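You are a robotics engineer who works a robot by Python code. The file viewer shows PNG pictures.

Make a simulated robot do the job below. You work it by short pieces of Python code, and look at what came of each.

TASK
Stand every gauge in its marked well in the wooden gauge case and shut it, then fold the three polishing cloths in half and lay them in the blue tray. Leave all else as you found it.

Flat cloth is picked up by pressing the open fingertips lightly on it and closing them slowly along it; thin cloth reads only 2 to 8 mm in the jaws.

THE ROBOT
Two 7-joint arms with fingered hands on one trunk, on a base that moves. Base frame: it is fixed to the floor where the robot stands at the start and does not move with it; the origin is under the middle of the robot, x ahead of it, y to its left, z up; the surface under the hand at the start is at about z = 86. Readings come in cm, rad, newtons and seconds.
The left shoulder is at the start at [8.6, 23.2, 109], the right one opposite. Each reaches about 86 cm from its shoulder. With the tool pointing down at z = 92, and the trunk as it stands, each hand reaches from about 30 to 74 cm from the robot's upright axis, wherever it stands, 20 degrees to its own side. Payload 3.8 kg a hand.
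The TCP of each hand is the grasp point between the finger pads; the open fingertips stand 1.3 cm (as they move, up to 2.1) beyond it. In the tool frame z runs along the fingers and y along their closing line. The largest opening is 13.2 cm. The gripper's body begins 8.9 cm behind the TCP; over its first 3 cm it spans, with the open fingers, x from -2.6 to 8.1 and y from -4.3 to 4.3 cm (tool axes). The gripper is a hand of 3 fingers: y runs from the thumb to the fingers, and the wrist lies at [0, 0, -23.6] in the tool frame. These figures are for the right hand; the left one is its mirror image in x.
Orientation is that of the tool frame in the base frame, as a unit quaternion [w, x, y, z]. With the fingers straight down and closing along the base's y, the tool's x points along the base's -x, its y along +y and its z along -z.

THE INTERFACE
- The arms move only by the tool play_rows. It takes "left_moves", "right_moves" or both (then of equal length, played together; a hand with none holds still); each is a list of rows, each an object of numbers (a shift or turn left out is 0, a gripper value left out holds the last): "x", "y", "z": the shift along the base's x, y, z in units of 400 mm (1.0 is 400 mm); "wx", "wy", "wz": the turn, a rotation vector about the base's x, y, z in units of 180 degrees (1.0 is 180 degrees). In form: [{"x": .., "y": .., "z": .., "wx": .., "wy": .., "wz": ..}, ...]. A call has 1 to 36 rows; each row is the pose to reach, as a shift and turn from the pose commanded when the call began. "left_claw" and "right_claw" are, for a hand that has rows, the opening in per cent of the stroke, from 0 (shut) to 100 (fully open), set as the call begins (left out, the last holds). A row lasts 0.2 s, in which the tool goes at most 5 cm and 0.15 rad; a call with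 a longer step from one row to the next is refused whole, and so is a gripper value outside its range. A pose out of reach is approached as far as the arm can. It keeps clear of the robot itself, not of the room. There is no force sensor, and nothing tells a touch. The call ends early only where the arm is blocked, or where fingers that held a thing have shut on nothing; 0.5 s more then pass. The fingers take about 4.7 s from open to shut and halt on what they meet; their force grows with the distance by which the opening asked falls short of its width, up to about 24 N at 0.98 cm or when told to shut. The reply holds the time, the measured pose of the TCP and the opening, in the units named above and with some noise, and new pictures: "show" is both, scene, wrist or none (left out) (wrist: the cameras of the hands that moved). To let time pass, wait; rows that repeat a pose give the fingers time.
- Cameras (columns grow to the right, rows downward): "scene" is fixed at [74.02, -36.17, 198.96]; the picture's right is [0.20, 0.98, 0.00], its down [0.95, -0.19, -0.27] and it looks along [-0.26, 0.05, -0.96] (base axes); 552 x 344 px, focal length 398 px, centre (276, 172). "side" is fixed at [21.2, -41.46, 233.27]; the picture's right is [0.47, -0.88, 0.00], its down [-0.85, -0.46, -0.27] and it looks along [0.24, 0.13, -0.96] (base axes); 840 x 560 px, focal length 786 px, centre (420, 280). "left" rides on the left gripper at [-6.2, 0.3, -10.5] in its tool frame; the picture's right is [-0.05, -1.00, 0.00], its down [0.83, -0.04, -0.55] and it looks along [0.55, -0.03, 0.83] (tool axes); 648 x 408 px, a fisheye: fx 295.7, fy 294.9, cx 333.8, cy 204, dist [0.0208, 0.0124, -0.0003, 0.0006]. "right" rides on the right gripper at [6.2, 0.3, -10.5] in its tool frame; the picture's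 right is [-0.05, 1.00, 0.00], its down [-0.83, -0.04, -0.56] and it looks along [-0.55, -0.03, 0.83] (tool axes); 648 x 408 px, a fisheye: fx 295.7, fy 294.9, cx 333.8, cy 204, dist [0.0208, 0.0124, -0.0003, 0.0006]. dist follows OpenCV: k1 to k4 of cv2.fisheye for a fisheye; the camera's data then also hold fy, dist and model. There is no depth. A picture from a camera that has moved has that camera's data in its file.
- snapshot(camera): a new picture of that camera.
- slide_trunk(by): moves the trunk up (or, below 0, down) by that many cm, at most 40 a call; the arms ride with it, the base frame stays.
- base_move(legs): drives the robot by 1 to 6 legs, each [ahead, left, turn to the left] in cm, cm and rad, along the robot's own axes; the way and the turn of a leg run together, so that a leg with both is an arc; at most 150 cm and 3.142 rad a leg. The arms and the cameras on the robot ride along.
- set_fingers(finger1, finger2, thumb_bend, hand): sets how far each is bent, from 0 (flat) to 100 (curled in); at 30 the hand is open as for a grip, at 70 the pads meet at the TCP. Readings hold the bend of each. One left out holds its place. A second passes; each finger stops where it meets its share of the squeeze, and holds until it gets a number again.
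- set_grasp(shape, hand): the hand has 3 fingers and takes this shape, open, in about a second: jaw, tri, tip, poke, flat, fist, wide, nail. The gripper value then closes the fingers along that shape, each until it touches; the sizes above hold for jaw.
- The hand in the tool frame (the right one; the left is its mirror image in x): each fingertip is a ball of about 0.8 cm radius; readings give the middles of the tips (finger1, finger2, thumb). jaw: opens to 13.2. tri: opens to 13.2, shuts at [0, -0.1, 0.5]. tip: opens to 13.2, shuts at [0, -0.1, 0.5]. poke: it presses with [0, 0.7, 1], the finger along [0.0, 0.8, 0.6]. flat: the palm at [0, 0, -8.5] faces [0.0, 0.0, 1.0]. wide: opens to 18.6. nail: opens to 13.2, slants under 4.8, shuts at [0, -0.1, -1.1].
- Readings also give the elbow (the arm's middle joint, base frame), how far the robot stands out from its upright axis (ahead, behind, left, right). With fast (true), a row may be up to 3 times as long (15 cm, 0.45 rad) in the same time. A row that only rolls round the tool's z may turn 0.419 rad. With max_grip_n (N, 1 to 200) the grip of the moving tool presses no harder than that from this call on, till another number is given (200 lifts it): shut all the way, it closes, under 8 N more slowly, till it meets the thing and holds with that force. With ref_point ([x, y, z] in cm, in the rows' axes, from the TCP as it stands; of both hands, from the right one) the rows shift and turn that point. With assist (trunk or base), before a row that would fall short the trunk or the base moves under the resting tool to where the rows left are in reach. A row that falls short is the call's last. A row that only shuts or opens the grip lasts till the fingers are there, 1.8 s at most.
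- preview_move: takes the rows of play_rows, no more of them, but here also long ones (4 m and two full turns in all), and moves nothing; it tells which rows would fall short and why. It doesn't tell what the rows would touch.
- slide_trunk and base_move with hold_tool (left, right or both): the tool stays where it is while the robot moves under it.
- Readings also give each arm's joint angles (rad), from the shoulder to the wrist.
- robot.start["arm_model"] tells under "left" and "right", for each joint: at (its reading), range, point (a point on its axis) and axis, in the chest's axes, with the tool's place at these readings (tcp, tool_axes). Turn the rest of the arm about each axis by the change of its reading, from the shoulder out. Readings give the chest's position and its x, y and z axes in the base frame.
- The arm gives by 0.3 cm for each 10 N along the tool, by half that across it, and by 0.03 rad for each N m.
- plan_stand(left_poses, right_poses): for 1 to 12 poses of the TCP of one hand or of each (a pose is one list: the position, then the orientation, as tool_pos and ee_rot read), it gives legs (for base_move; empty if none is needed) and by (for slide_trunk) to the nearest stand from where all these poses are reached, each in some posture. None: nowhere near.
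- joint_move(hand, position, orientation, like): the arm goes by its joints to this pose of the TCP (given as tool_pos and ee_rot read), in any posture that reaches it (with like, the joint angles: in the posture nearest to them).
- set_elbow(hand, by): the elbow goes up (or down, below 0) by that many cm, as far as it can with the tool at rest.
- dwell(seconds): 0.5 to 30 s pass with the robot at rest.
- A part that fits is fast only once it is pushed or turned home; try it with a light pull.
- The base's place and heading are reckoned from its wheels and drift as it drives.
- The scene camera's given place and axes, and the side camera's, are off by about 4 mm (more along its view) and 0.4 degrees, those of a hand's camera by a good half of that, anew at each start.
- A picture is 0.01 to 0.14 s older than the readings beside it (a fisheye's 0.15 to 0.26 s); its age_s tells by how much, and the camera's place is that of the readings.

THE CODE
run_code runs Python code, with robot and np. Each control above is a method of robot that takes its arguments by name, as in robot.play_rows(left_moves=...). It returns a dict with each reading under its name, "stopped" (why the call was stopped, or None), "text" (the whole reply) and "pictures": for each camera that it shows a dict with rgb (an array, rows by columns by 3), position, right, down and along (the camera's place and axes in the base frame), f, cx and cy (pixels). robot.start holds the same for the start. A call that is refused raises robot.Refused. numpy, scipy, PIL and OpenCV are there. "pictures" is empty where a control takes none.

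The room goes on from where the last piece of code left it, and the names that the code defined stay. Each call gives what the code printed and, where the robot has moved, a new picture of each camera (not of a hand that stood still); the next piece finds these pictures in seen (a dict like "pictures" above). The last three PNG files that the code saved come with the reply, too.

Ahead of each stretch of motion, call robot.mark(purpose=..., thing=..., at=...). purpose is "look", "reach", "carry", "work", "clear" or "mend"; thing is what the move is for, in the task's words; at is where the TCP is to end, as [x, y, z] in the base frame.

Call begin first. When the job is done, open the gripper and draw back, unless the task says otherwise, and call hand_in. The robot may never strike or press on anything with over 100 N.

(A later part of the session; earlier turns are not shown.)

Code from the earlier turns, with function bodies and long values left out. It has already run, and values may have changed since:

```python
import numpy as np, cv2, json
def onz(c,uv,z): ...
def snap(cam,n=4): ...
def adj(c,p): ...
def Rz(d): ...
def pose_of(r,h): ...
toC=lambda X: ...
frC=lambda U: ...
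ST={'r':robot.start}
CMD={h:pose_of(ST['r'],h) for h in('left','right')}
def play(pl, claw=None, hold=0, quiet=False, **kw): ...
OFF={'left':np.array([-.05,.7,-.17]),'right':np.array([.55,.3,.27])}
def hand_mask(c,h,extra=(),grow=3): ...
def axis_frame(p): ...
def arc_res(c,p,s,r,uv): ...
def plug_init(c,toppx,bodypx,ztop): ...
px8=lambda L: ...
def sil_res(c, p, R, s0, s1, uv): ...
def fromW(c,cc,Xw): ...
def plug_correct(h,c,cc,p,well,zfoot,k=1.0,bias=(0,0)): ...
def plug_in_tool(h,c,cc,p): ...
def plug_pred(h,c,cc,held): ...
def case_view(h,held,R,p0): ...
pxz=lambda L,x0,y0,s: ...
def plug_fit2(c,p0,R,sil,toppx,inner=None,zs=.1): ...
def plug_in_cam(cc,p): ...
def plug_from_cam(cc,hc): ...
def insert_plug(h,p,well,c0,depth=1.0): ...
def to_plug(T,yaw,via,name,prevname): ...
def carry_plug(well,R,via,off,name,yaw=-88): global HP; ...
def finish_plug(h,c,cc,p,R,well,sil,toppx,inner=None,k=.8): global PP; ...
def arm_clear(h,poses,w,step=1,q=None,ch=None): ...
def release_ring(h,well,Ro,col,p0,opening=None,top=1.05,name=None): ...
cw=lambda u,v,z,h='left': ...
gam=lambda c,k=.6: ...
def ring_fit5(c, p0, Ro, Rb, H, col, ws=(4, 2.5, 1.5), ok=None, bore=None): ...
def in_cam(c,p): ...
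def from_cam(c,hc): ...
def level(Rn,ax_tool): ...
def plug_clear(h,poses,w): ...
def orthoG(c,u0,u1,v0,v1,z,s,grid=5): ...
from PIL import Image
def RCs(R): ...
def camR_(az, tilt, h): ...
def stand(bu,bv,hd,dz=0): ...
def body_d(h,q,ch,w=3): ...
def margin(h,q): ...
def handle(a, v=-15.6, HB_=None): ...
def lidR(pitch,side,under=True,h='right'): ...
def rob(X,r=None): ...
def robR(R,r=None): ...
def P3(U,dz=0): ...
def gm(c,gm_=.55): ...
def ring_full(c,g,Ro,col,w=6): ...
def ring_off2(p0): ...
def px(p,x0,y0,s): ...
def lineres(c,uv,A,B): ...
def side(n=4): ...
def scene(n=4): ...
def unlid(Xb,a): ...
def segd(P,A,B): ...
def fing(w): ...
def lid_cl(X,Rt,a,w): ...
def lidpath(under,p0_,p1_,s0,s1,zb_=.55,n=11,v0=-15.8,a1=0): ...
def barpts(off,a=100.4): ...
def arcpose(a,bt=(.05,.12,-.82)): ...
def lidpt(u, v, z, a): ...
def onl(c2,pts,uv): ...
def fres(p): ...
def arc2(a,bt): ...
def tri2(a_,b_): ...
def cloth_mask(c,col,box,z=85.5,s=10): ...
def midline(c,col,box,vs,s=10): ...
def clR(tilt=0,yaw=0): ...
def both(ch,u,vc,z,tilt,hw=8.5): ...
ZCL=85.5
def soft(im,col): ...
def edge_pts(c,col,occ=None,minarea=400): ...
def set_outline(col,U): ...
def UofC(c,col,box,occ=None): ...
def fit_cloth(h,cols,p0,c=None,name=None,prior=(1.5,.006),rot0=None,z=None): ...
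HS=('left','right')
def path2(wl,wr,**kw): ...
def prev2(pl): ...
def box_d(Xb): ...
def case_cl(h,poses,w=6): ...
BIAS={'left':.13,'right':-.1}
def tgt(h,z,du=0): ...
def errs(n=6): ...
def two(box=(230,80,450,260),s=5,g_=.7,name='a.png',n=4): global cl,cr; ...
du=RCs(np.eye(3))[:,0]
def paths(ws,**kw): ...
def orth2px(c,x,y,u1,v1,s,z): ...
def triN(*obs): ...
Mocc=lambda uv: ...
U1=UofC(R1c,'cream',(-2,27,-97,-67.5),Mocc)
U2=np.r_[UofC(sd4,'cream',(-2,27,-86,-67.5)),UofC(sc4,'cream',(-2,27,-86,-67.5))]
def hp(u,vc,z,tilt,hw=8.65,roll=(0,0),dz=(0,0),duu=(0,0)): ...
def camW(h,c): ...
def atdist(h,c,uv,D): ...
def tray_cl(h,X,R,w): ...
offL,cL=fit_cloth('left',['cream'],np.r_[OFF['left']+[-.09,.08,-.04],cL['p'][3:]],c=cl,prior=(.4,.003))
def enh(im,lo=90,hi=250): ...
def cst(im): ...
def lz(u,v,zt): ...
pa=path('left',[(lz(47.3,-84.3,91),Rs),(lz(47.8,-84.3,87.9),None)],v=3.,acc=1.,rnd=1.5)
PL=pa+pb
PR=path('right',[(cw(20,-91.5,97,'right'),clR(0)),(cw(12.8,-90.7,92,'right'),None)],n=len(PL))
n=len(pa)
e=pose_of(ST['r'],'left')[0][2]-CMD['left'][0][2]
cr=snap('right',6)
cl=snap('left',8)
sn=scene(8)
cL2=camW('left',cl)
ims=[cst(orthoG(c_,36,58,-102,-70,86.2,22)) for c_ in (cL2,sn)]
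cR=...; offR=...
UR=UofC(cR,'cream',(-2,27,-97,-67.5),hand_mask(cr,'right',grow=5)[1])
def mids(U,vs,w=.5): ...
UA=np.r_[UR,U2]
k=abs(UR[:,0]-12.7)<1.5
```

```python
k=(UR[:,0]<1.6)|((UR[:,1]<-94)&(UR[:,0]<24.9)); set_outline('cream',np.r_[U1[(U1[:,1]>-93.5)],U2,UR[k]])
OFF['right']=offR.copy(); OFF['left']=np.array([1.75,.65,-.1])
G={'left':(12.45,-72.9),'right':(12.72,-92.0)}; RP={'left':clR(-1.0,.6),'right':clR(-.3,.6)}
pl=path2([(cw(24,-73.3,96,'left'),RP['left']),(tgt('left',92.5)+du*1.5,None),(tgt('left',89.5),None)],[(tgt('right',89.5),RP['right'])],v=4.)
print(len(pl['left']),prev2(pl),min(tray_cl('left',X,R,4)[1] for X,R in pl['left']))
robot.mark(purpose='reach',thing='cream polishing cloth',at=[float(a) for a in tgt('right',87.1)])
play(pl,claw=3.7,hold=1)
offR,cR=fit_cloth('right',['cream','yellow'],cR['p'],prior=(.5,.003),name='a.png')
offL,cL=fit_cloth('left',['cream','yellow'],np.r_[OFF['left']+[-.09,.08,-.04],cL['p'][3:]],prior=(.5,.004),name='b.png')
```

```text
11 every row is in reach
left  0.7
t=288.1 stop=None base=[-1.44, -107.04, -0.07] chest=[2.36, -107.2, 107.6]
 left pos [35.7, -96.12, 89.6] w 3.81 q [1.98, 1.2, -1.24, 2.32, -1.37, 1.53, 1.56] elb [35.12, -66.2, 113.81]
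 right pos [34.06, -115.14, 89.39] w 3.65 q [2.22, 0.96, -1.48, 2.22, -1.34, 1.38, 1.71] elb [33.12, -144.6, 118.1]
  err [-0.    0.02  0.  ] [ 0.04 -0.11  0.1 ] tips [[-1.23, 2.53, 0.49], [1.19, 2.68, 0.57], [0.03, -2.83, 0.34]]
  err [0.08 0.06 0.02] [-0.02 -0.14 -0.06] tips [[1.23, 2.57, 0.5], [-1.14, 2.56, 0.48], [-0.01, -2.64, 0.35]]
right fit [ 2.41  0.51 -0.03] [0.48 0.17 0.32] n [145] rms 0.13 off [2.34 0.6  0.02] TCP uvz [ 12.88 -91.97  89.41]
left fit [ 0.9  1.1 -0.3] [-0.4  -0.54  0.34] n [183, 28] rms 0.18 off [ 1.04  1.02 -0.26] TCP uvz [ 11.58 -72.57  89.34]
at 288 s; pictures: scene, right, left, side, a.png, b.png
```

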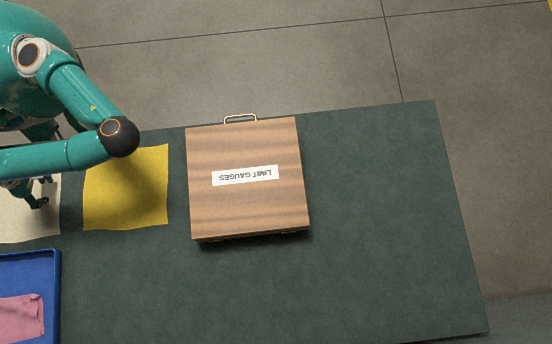

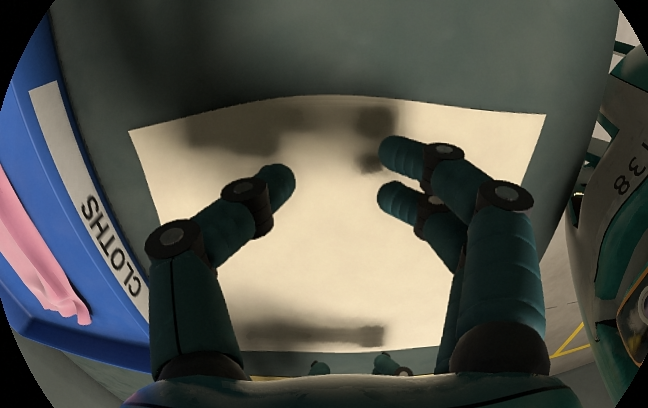

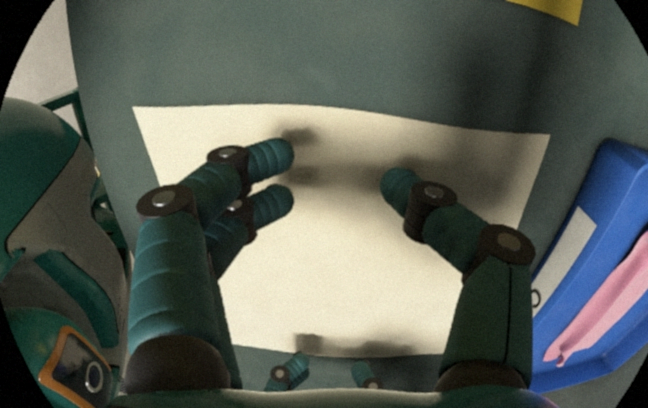

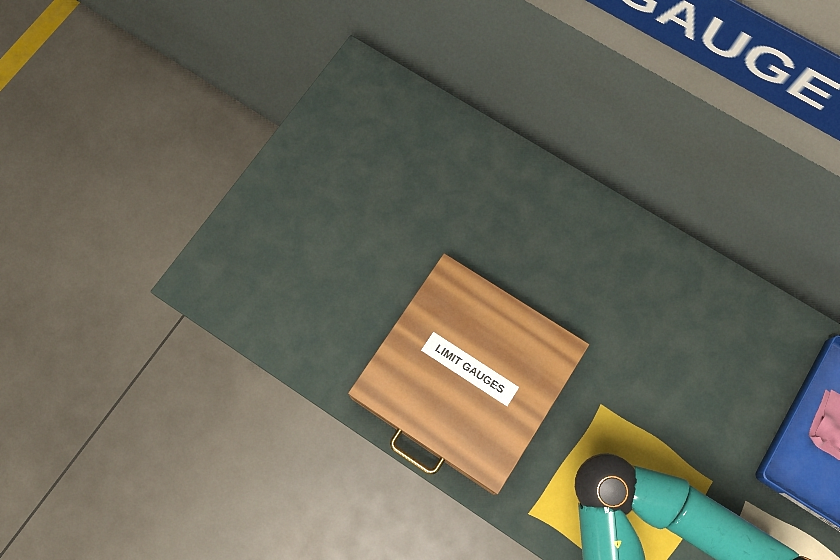

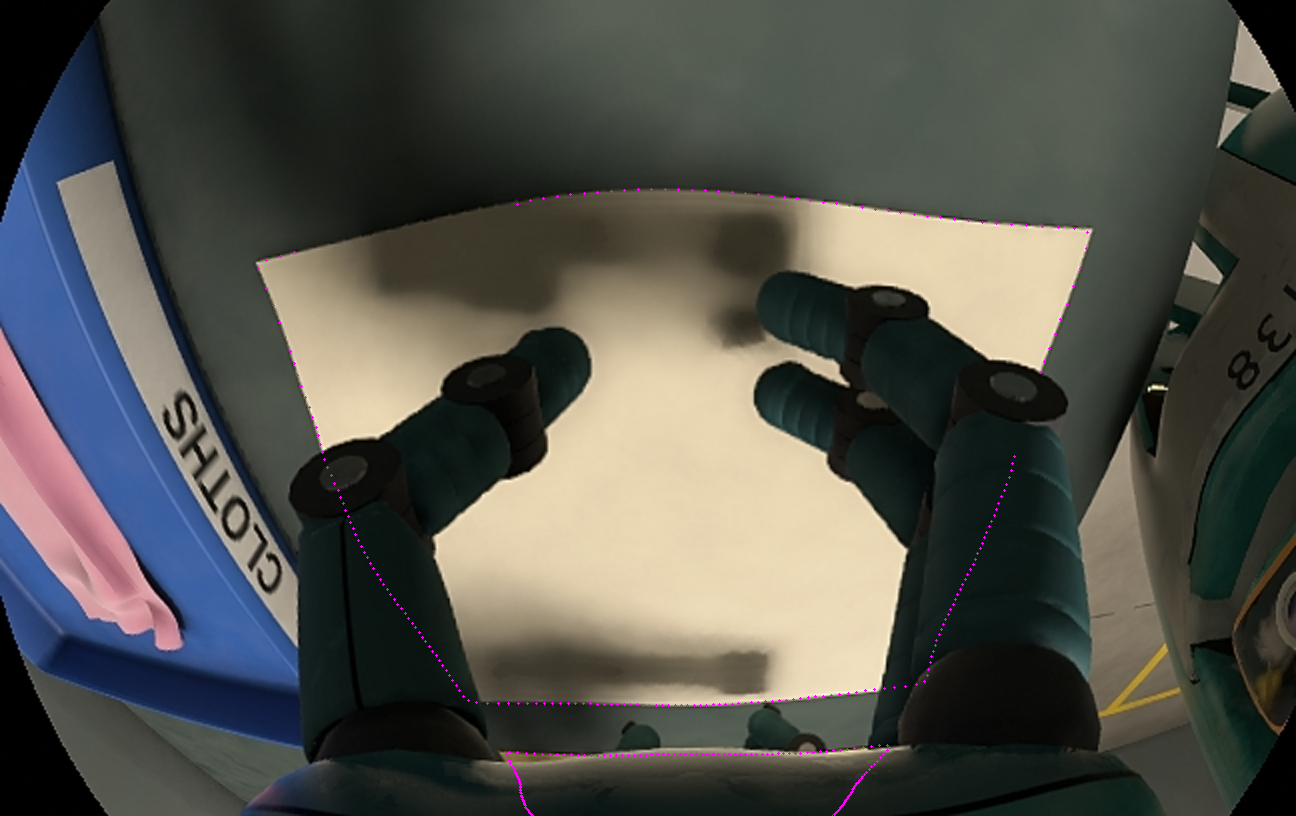

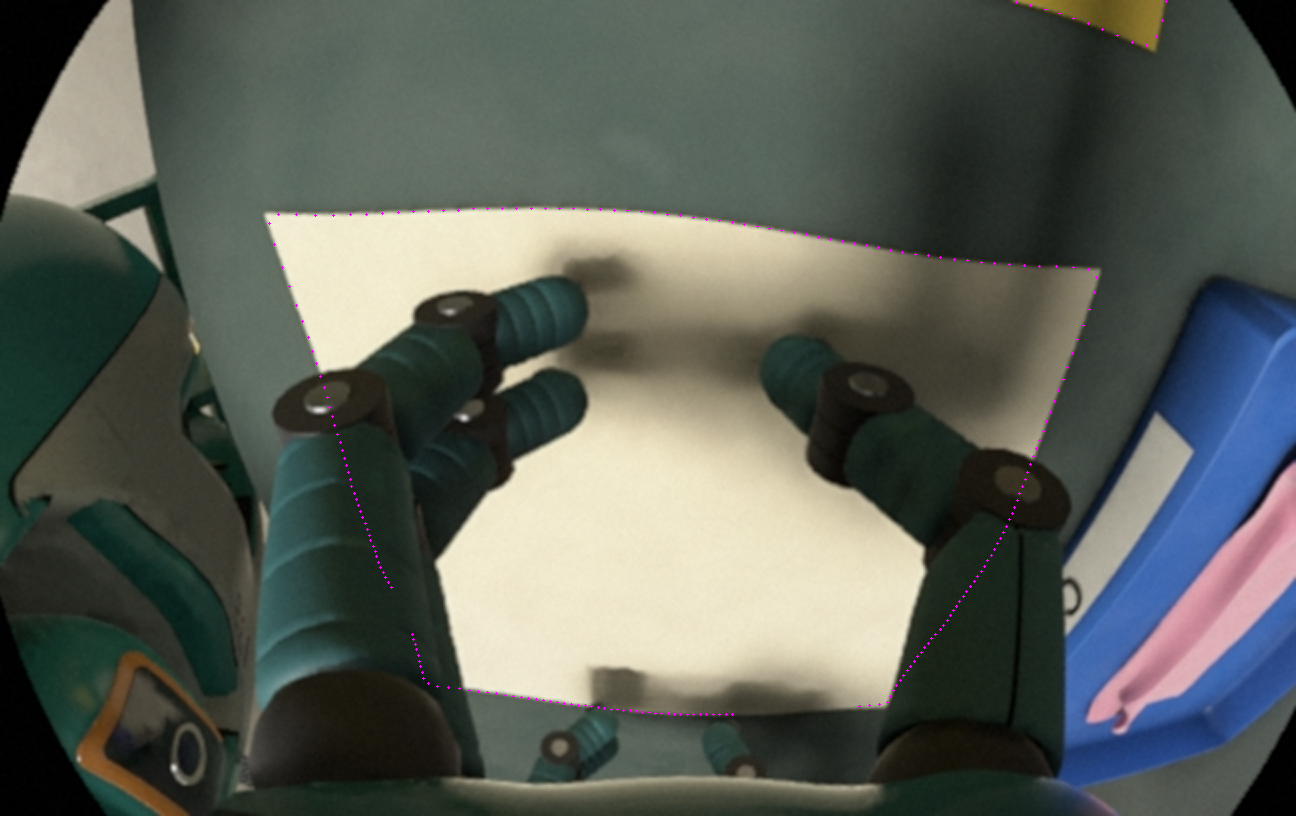

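```python
OFF['right']=offR.copy(); OFF['left']=offL.copy()
ZT={'left':87.07,'right':87.2}
dd={h:(CMD[h][0]-pose_of(ST['r'],h)[0])*[.6,.6,0] for h in HS}
pl={h:[(tgt(h,ZT[h]+z)+dd[h],RP[h]) for z in (1.7,.9,.35,.1,0)] for h in HS}
play(pl,hold=1)
```

```text
t=289.8 stop=None base=[-1.44, -107.04, -0.07] chest=[2.33, -107.2, 107.54]
 left pos [36.44, -96.52, 87.42] w 3.81 q [1.96, 1.18, -1.3, 2.3, -1.43, 1.5, 1.56] elb [35.59, -66.71, 112.89]
 right pos [33.96, -115.14, 87.34] w 3.71 q [2.19, 0.95, -1.5, 2.22, -1.4, 1.35, 1.73] elb [33.6, -144.5, 116.91]
  err [0.03 0.01 0.09] [ 0.04 -0.11  0.1 ] tips [[-1.23, 2.53, 0.49], [1.19, 2.68, 0.57], [0.03, -2.83, 0.34]]
  err [0.01 0.06 0.16] [-0.02 -0.14 -0.06] tips [[1.23, 2.57, 0.5], [-1.14, 2.56, 0.48], [-0.01, -2.64, 0.35]]
at 290 s; pictures: scene, right, left, side
```

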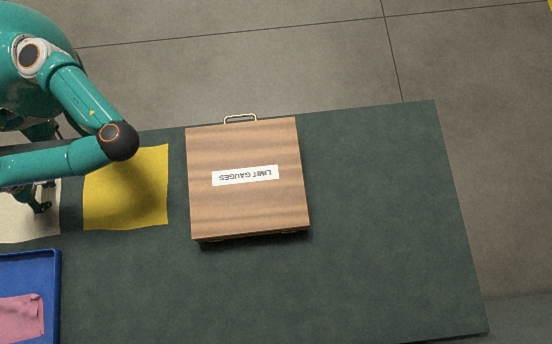

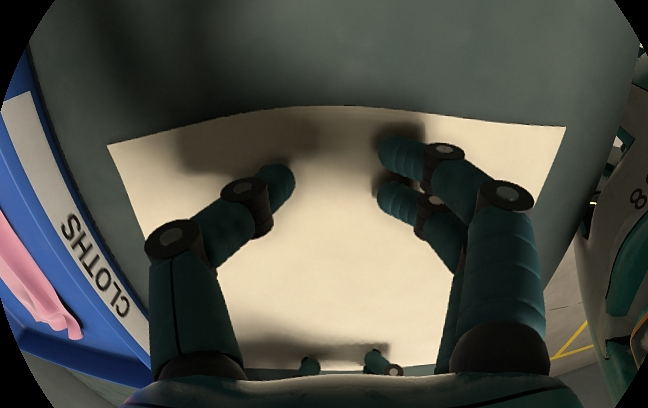

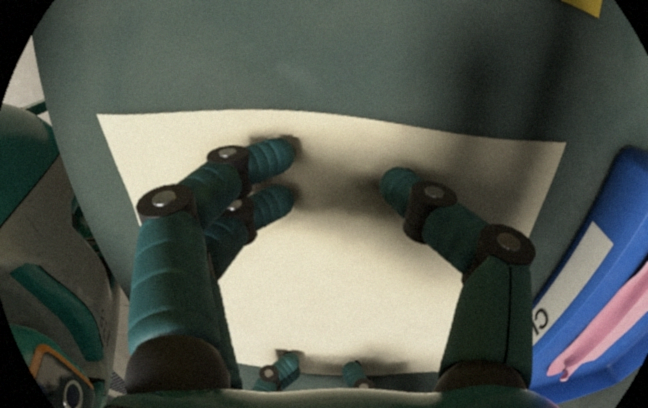

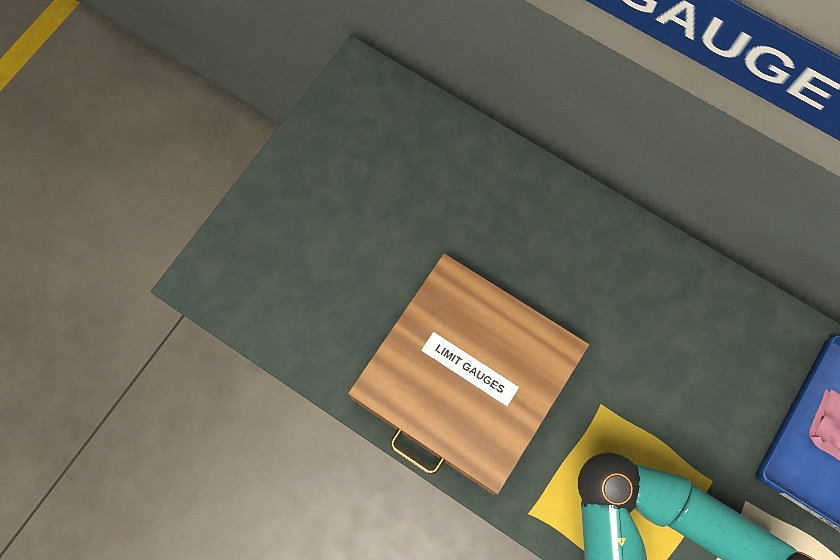

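```python
robot.mark(purpose='work',thing='cream polishing cloth',at=[float(a) for a in CMD['right'][0]])
pl={'left':[(CMD['left'][0]-[0,0,z],RP['left']) for z in (.04,.06,.08,.1)],'right':[(CMD['right'][0]-[0,0,z],RP['right']) for z in (0,0,.02,.04)]}
r=play(pl,claw=0,hold=5,max_grip_n=13); print(r['left_bend'],r['right_bend'])
two((60,40,620,400),2,g_=.9); two((210,80,470,240),4,name='b.png',g_=.9)
```

```text
t=293.7 stop=None base=[-1.44, -107.04, -0.07] chest=[2.3, -107.21, 107.54]
 left pos [36.4, -96.56, 87.43] w 0.26 q [1.96, 1.18, -1.3, 2.3, -1.43, 1.5, 1.56] elb [35.58, -66.7, 112.81]
 right pos [33.92, -115.08, 87.31] w 0.18 q [2.19, 0.95, -1.5, 2.22, -1.4, 1.35, 1.72] elb [33.59, -144.4, 116.79]
  err [-0.01 -0.03  0.2 ] [-0.13 -0.27  0.1 ] tips [[-1.17, 1.0, 0.24], [1.16, 0.21, 0.57], [0.0, -1.04, 0.34]]
  err [-0.03  0.12  0.17] [0.07 0.1  0.1 ] tips [[1.19, 0.91, 0.33], [-1.21, -0.02, 0.48], [-0.02, -0.49, 0.08]]
[70.0, 72.0, 69.0] [70.0, 73.0, 71.0]
at 294 s; pictures: scene, right, left, side, a.png, b.png
```

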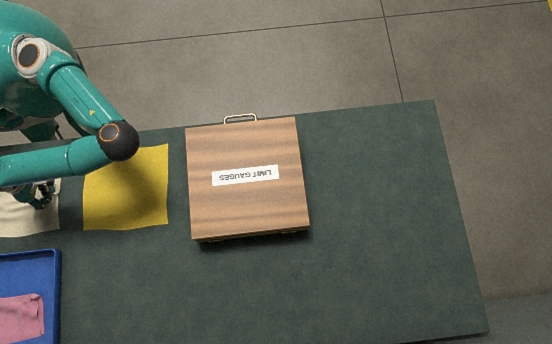

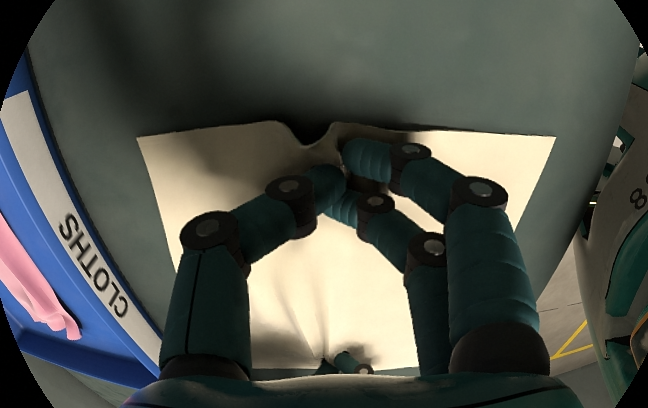

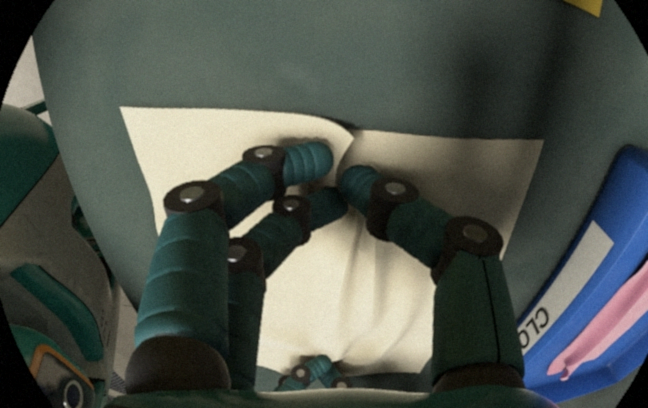

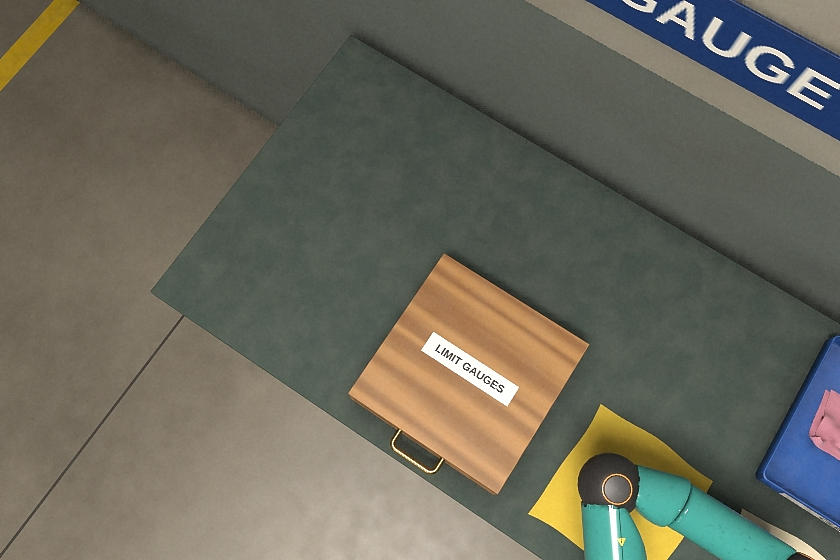

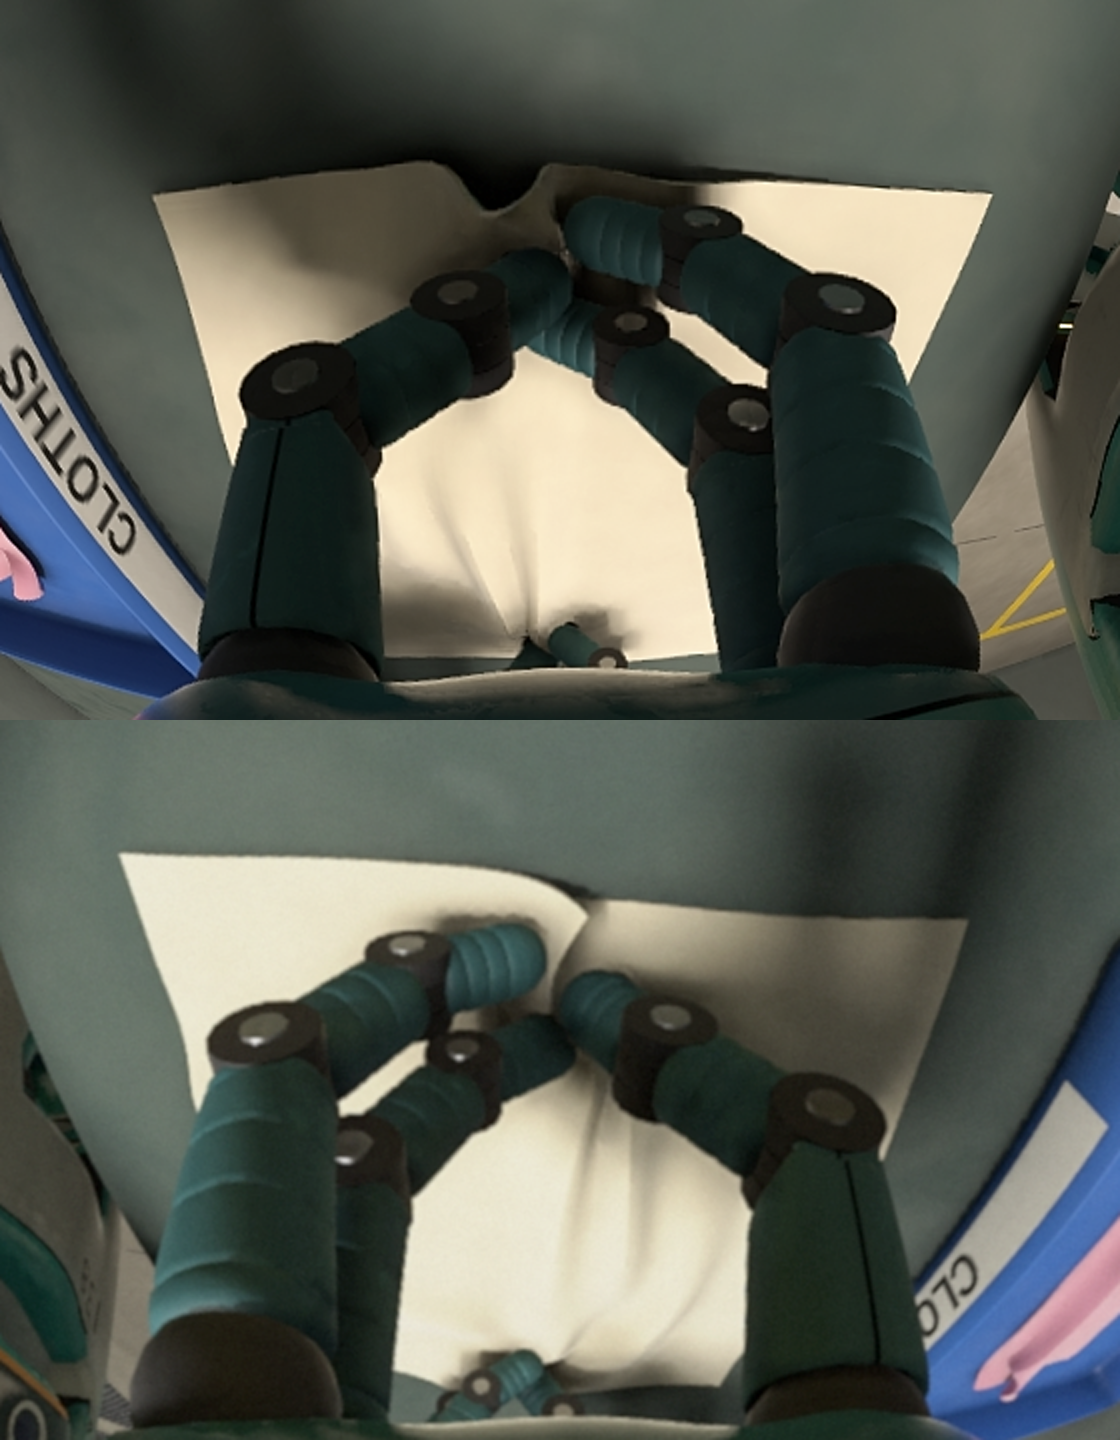

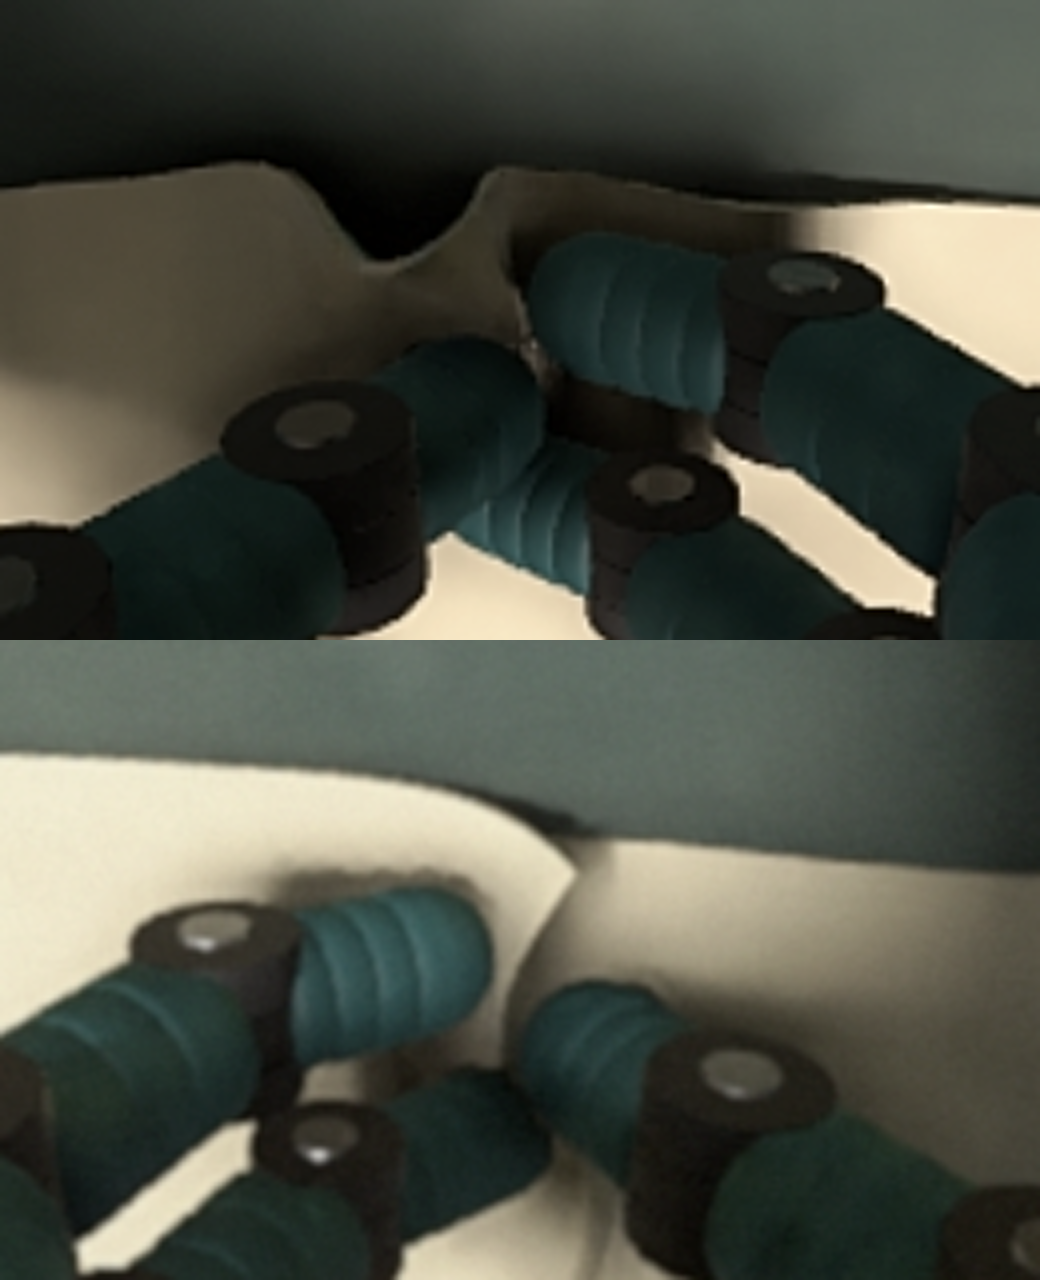

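```python
def corners(col='cream'):
    for h,c_,cc in (('right',cr,cR),('left',cl,cL)):
        c2=adj(c_,cc['p']); U=UofC(c2,col,(-3,28,-98,-35),hand_mask(c_,h,grow=5)[1]); T=toC(pose_of(ST['r'],h)[0]+OFF[h]); sg=1 if h=='left' else -1
        k=(abs(U[:,1]-T[1]-sg*1.0)<1.0); a=U[k&(U[:,0]<T[0]-5.5)]; b=U[k&(U[:,0]>T[0]+5.5)]
        print(h,'TCP',T.round(2),'near %.2f far %.2f'%(T[0]+BIAS[h]-(np.percentile(a[:,0],30) if len(a) else np.nan),(np.percentile(b[:,0],70) if len(b) else np.nan)-T[0]-BIAS[h]))
corners()
play({h:[(CMD[h][0]+[0,0,z],RP[h]) for z in (.25,.6,1.2,1.9,2.5)] for h in HS},hold=1)
two((60,40,620,400),2,g_=.9); corners(); two((210,80,470,240),4,name='b.png',g_=.9)
```

```text
right TCP [ 12.73 -91.92  87.33] near 10.85 far 9.85
left TCP [ 12.31 -72.95  87.17] near 10.49 far nan
t=295.4 stop=None base=[-1.44, -107.04, -0.07] chest=[2.35, -107.2, 107.53]
 left pos [36.41, -96.49, 89.74] w 0.22 q [2.0, 1.19, -1.26, 2.29, -1.36, 1.53, 1.55] elb [35.3, -66.6, 114.0]
 right pos [33.98, -115.11, 89.63] w 0.05 q [2.22, 0.96, -1.47, 2.22, -1.33, 1.39, 1.71] elb [33.1, -144.59, 118.0]
  err [-0.    0.04  0.01] [ 0.04 -0.11  0.1 ] tips [[-1.22, 0.87, 0.25], [1.16, 0.21, 0.57], [0.0, -1.04, 0.34]]
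  err [ 0.03  0.09 -0.01] [-0.09 -0.05 -0.06] tips [[1.12, 0.88, 0.25], [-1.2, -0.31, 0.49], [-0.03, -0.33, 0.07]]
right TCP [ 12.8  -91.94  89.65] near 10.42 far 9.54
left TCP [ 12.32 -72.88  89.48] near 9.79 far 5.93
at 297 s; pictures: scene, right, left, side, a.png, b.png
```

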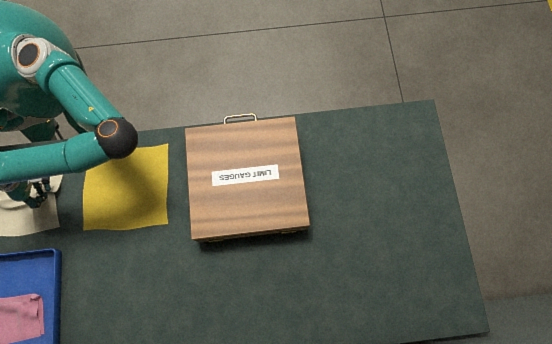

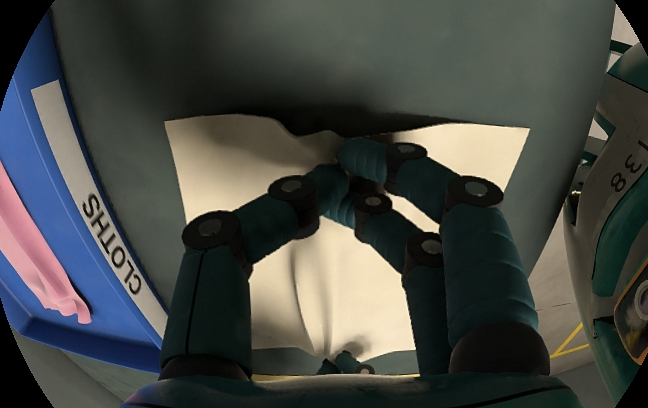

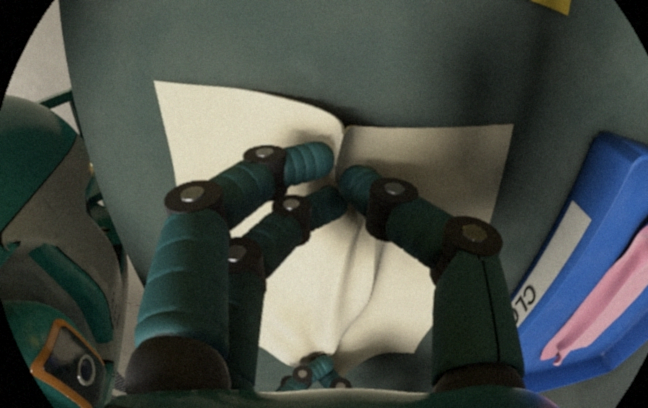

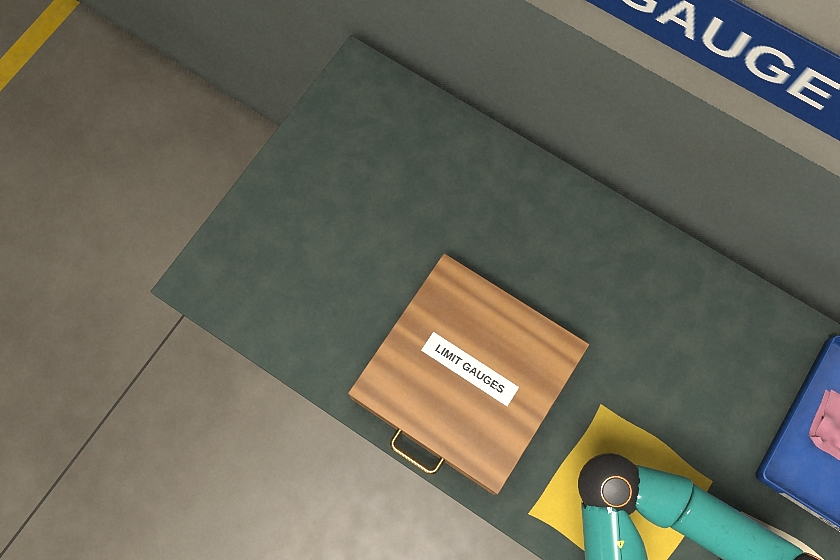

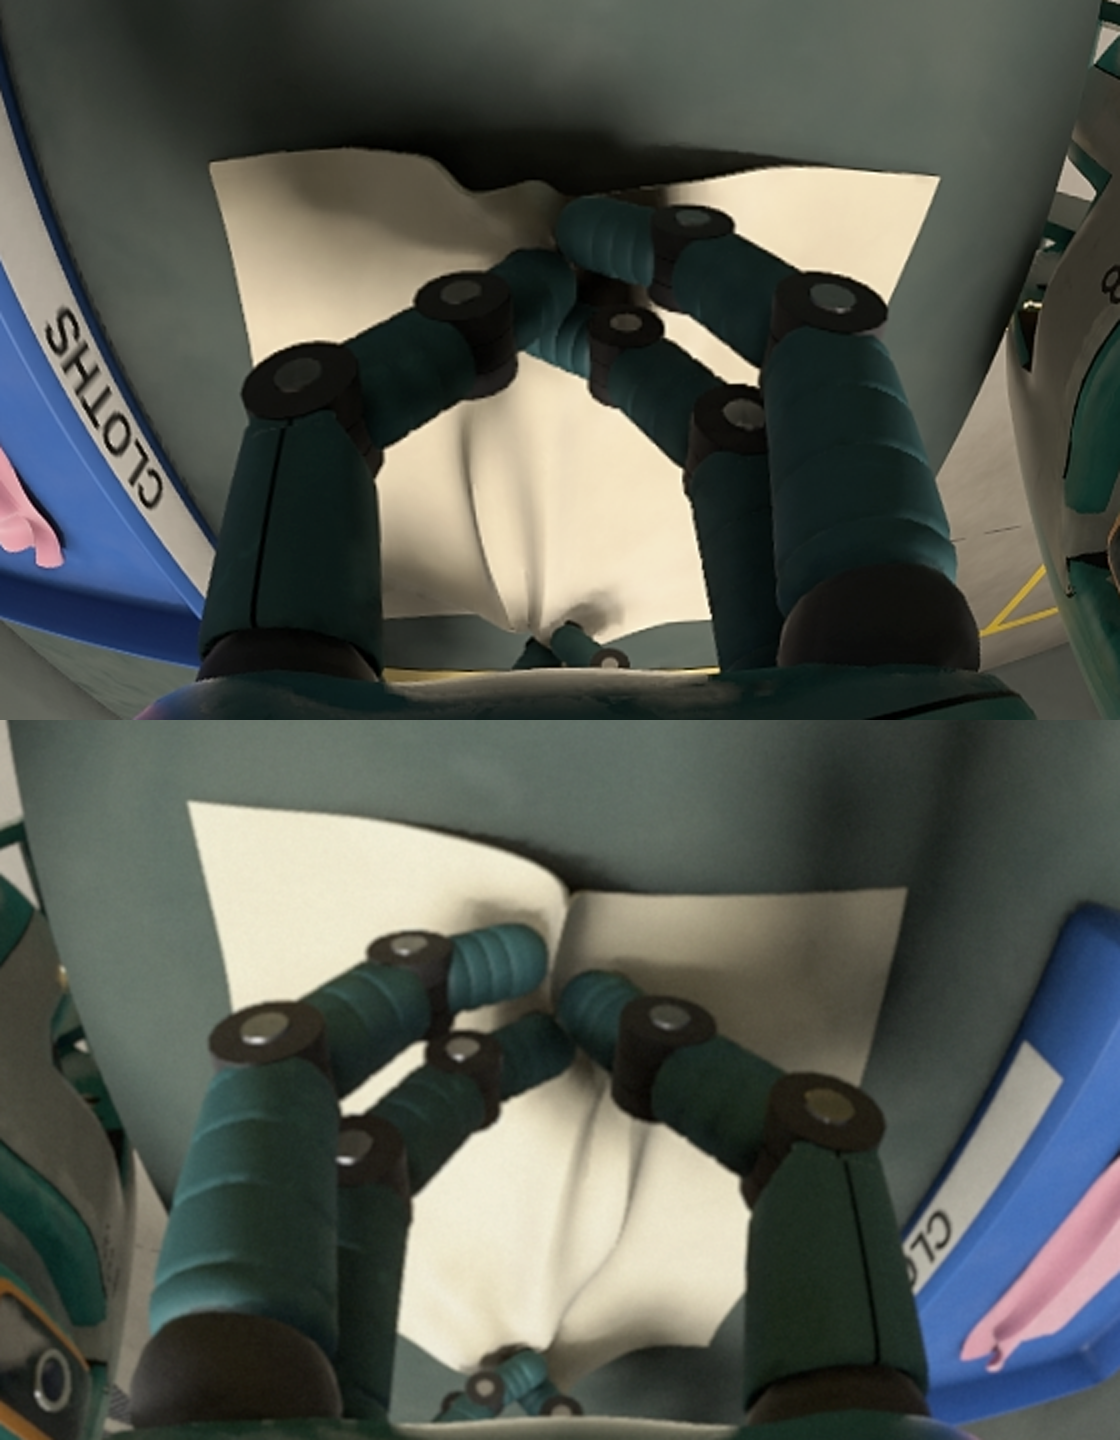

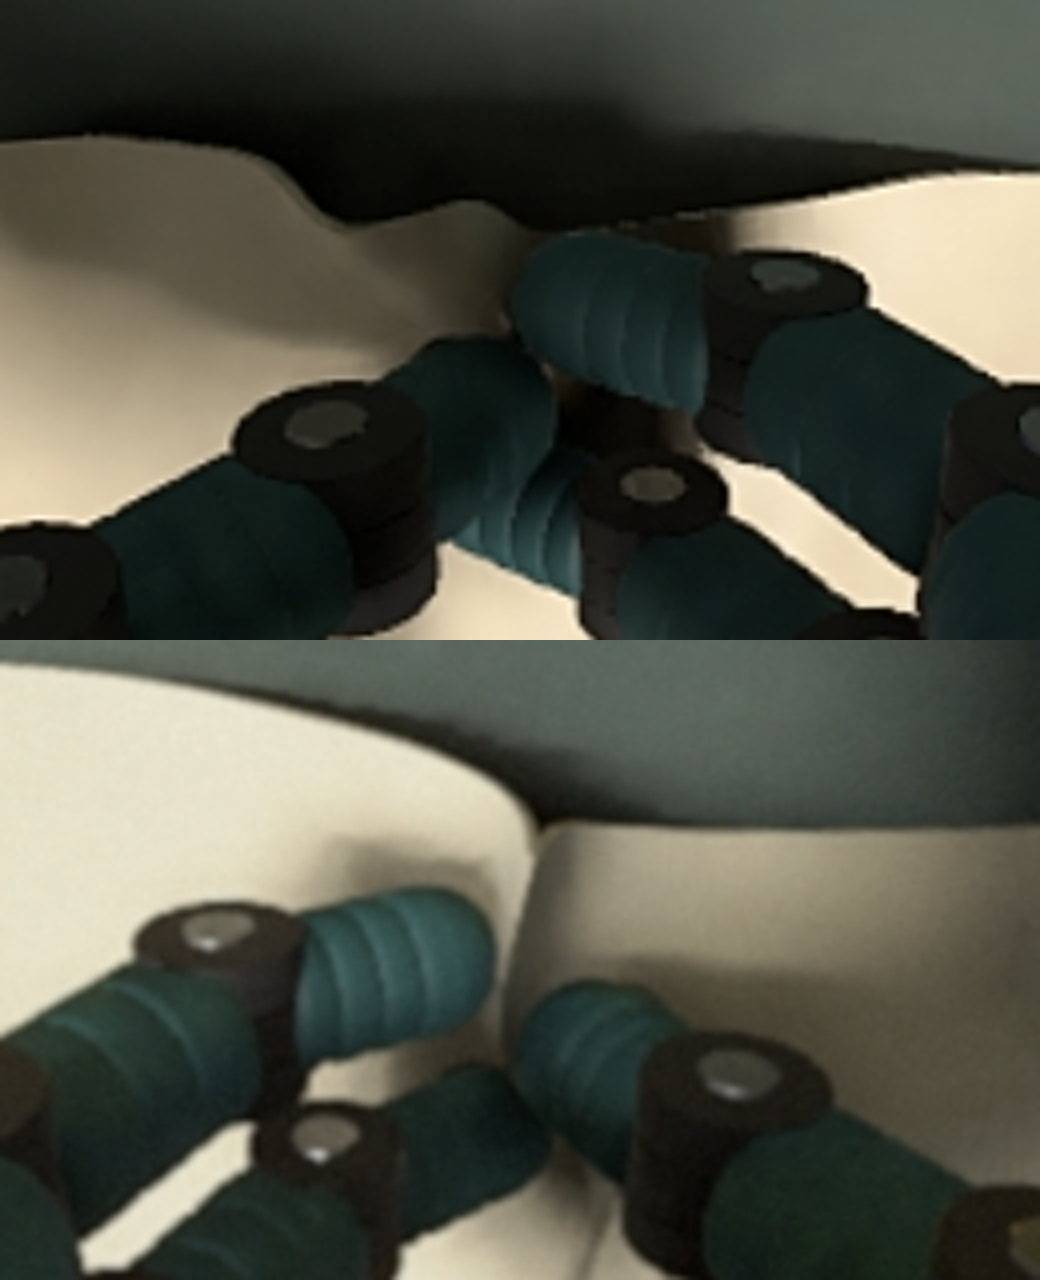

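```python
cr2=adj(cr,cR['p']); cl2=adj(cl,cL['p'])
for nm,c_,uv in (('R far',cr2,(164.5,121)),('R near',cr2,(529.5,128)),('L near',cl2,(153.5,80)),('L far',cl2,(514,123.5))): print(nm,toC(onz(c_,uv,ZCL)))
for h in HS: print(h,toC(CMD[h][0]+OFF[h]))
OFFn={h:OFF[h].copy() for h in HS}; OFFt={'left':np.array([1.45,.95,-.1]),'right':np.array([2.25,.85,-.05])}
def hp(u,vc,z,tilt,hw=8.65,roll=(0,0),dz=(0,0),duu=(0,0)):
    f=np.clip((u-13)/30,0,1)
    return {h:(frC([u+duu[i],vc+sg*hw,z+dz[i]])-(OFFn[h]*(1-f)+OFFt[h]*f),clR(tilt)@Rz(-sg*roll[i])) for i,(h,sg) in enumerate((('left',1),('right',-1)))}
ws=[hp(12.6,-82.45,93,0,9.5),hp(12.7,-82.45,99,3,9.45),hp(14,-82.6,103,8,9.45)]
pl=paths(ws,v=1.6,acc=.4); print(len(pl['left']),prev2(pl))
```

```text
R far [ 22.14 -94.27  85.5 ]
R near [  1.13 -93.22  85.5 ]
L near [  2.44 -69.1   85.5 ]
L far [ 22.3  -70.12  85.5 ]
left [ 12.32 -72.91  89.47]
right [ 12.78 -92.04  89.66]
12 every row is in reach
left
at 301 s; pictures: scene, side
```

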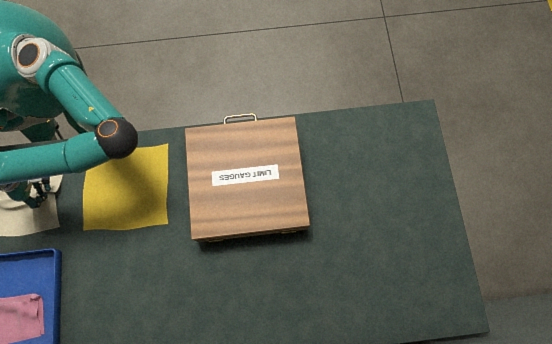

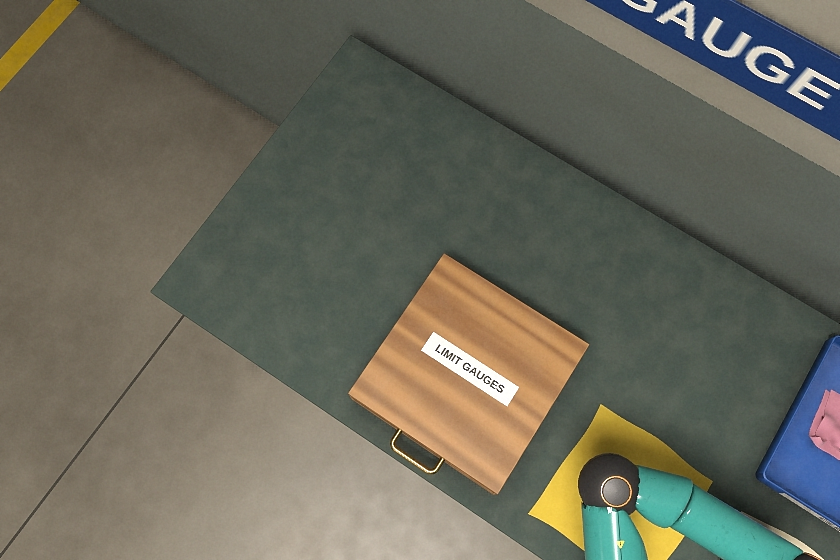

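```python
pl=paths(ws,v=1.5,acc=.4)
robot.mark(purpose='work',thing='cream polishing cloth',at=[float(a) for a in pl['right'][-1][0]])
play(pl,hold=1)
two((60,0,620,400),2,g_=.9,n=2)
```

```text
t=303.6 stop=None base=[-1.44, -107.04, -0.07] chest=[2.35, -107.2, 107.55]
 left pos [38.1, -96.88, 103.32] w 0.21 q [2.25, 1.22, -1.1, 2.18, -1.17, 1.72, 1.51] elb [33.59, -67.31, 120.4]
 right pos [35.19, -115.21, 102.99] w 0.00 q [2.47, 1.02, -1.32, 2.12, -1.13, 1.58, 1.66] elb [29.7, -144.61, 125.1]
  err [0.05 0.02 0.07] [-0.23  0.13  0.02] tips [[-1.22, 0.87, 0.25], [1.16, 0.21, 0.57], [0.08, -0.97, 0.32]]
  err [0.02 0.12 0.01] [-0.14  0.38  0.11] tips [[1.12, 0.88, 0.25], [-1.15, -0.18, 0.4], [-0.03, -0.33, 0.07]]
at 304 s; pictures: scene, right, left, side, a.png
```

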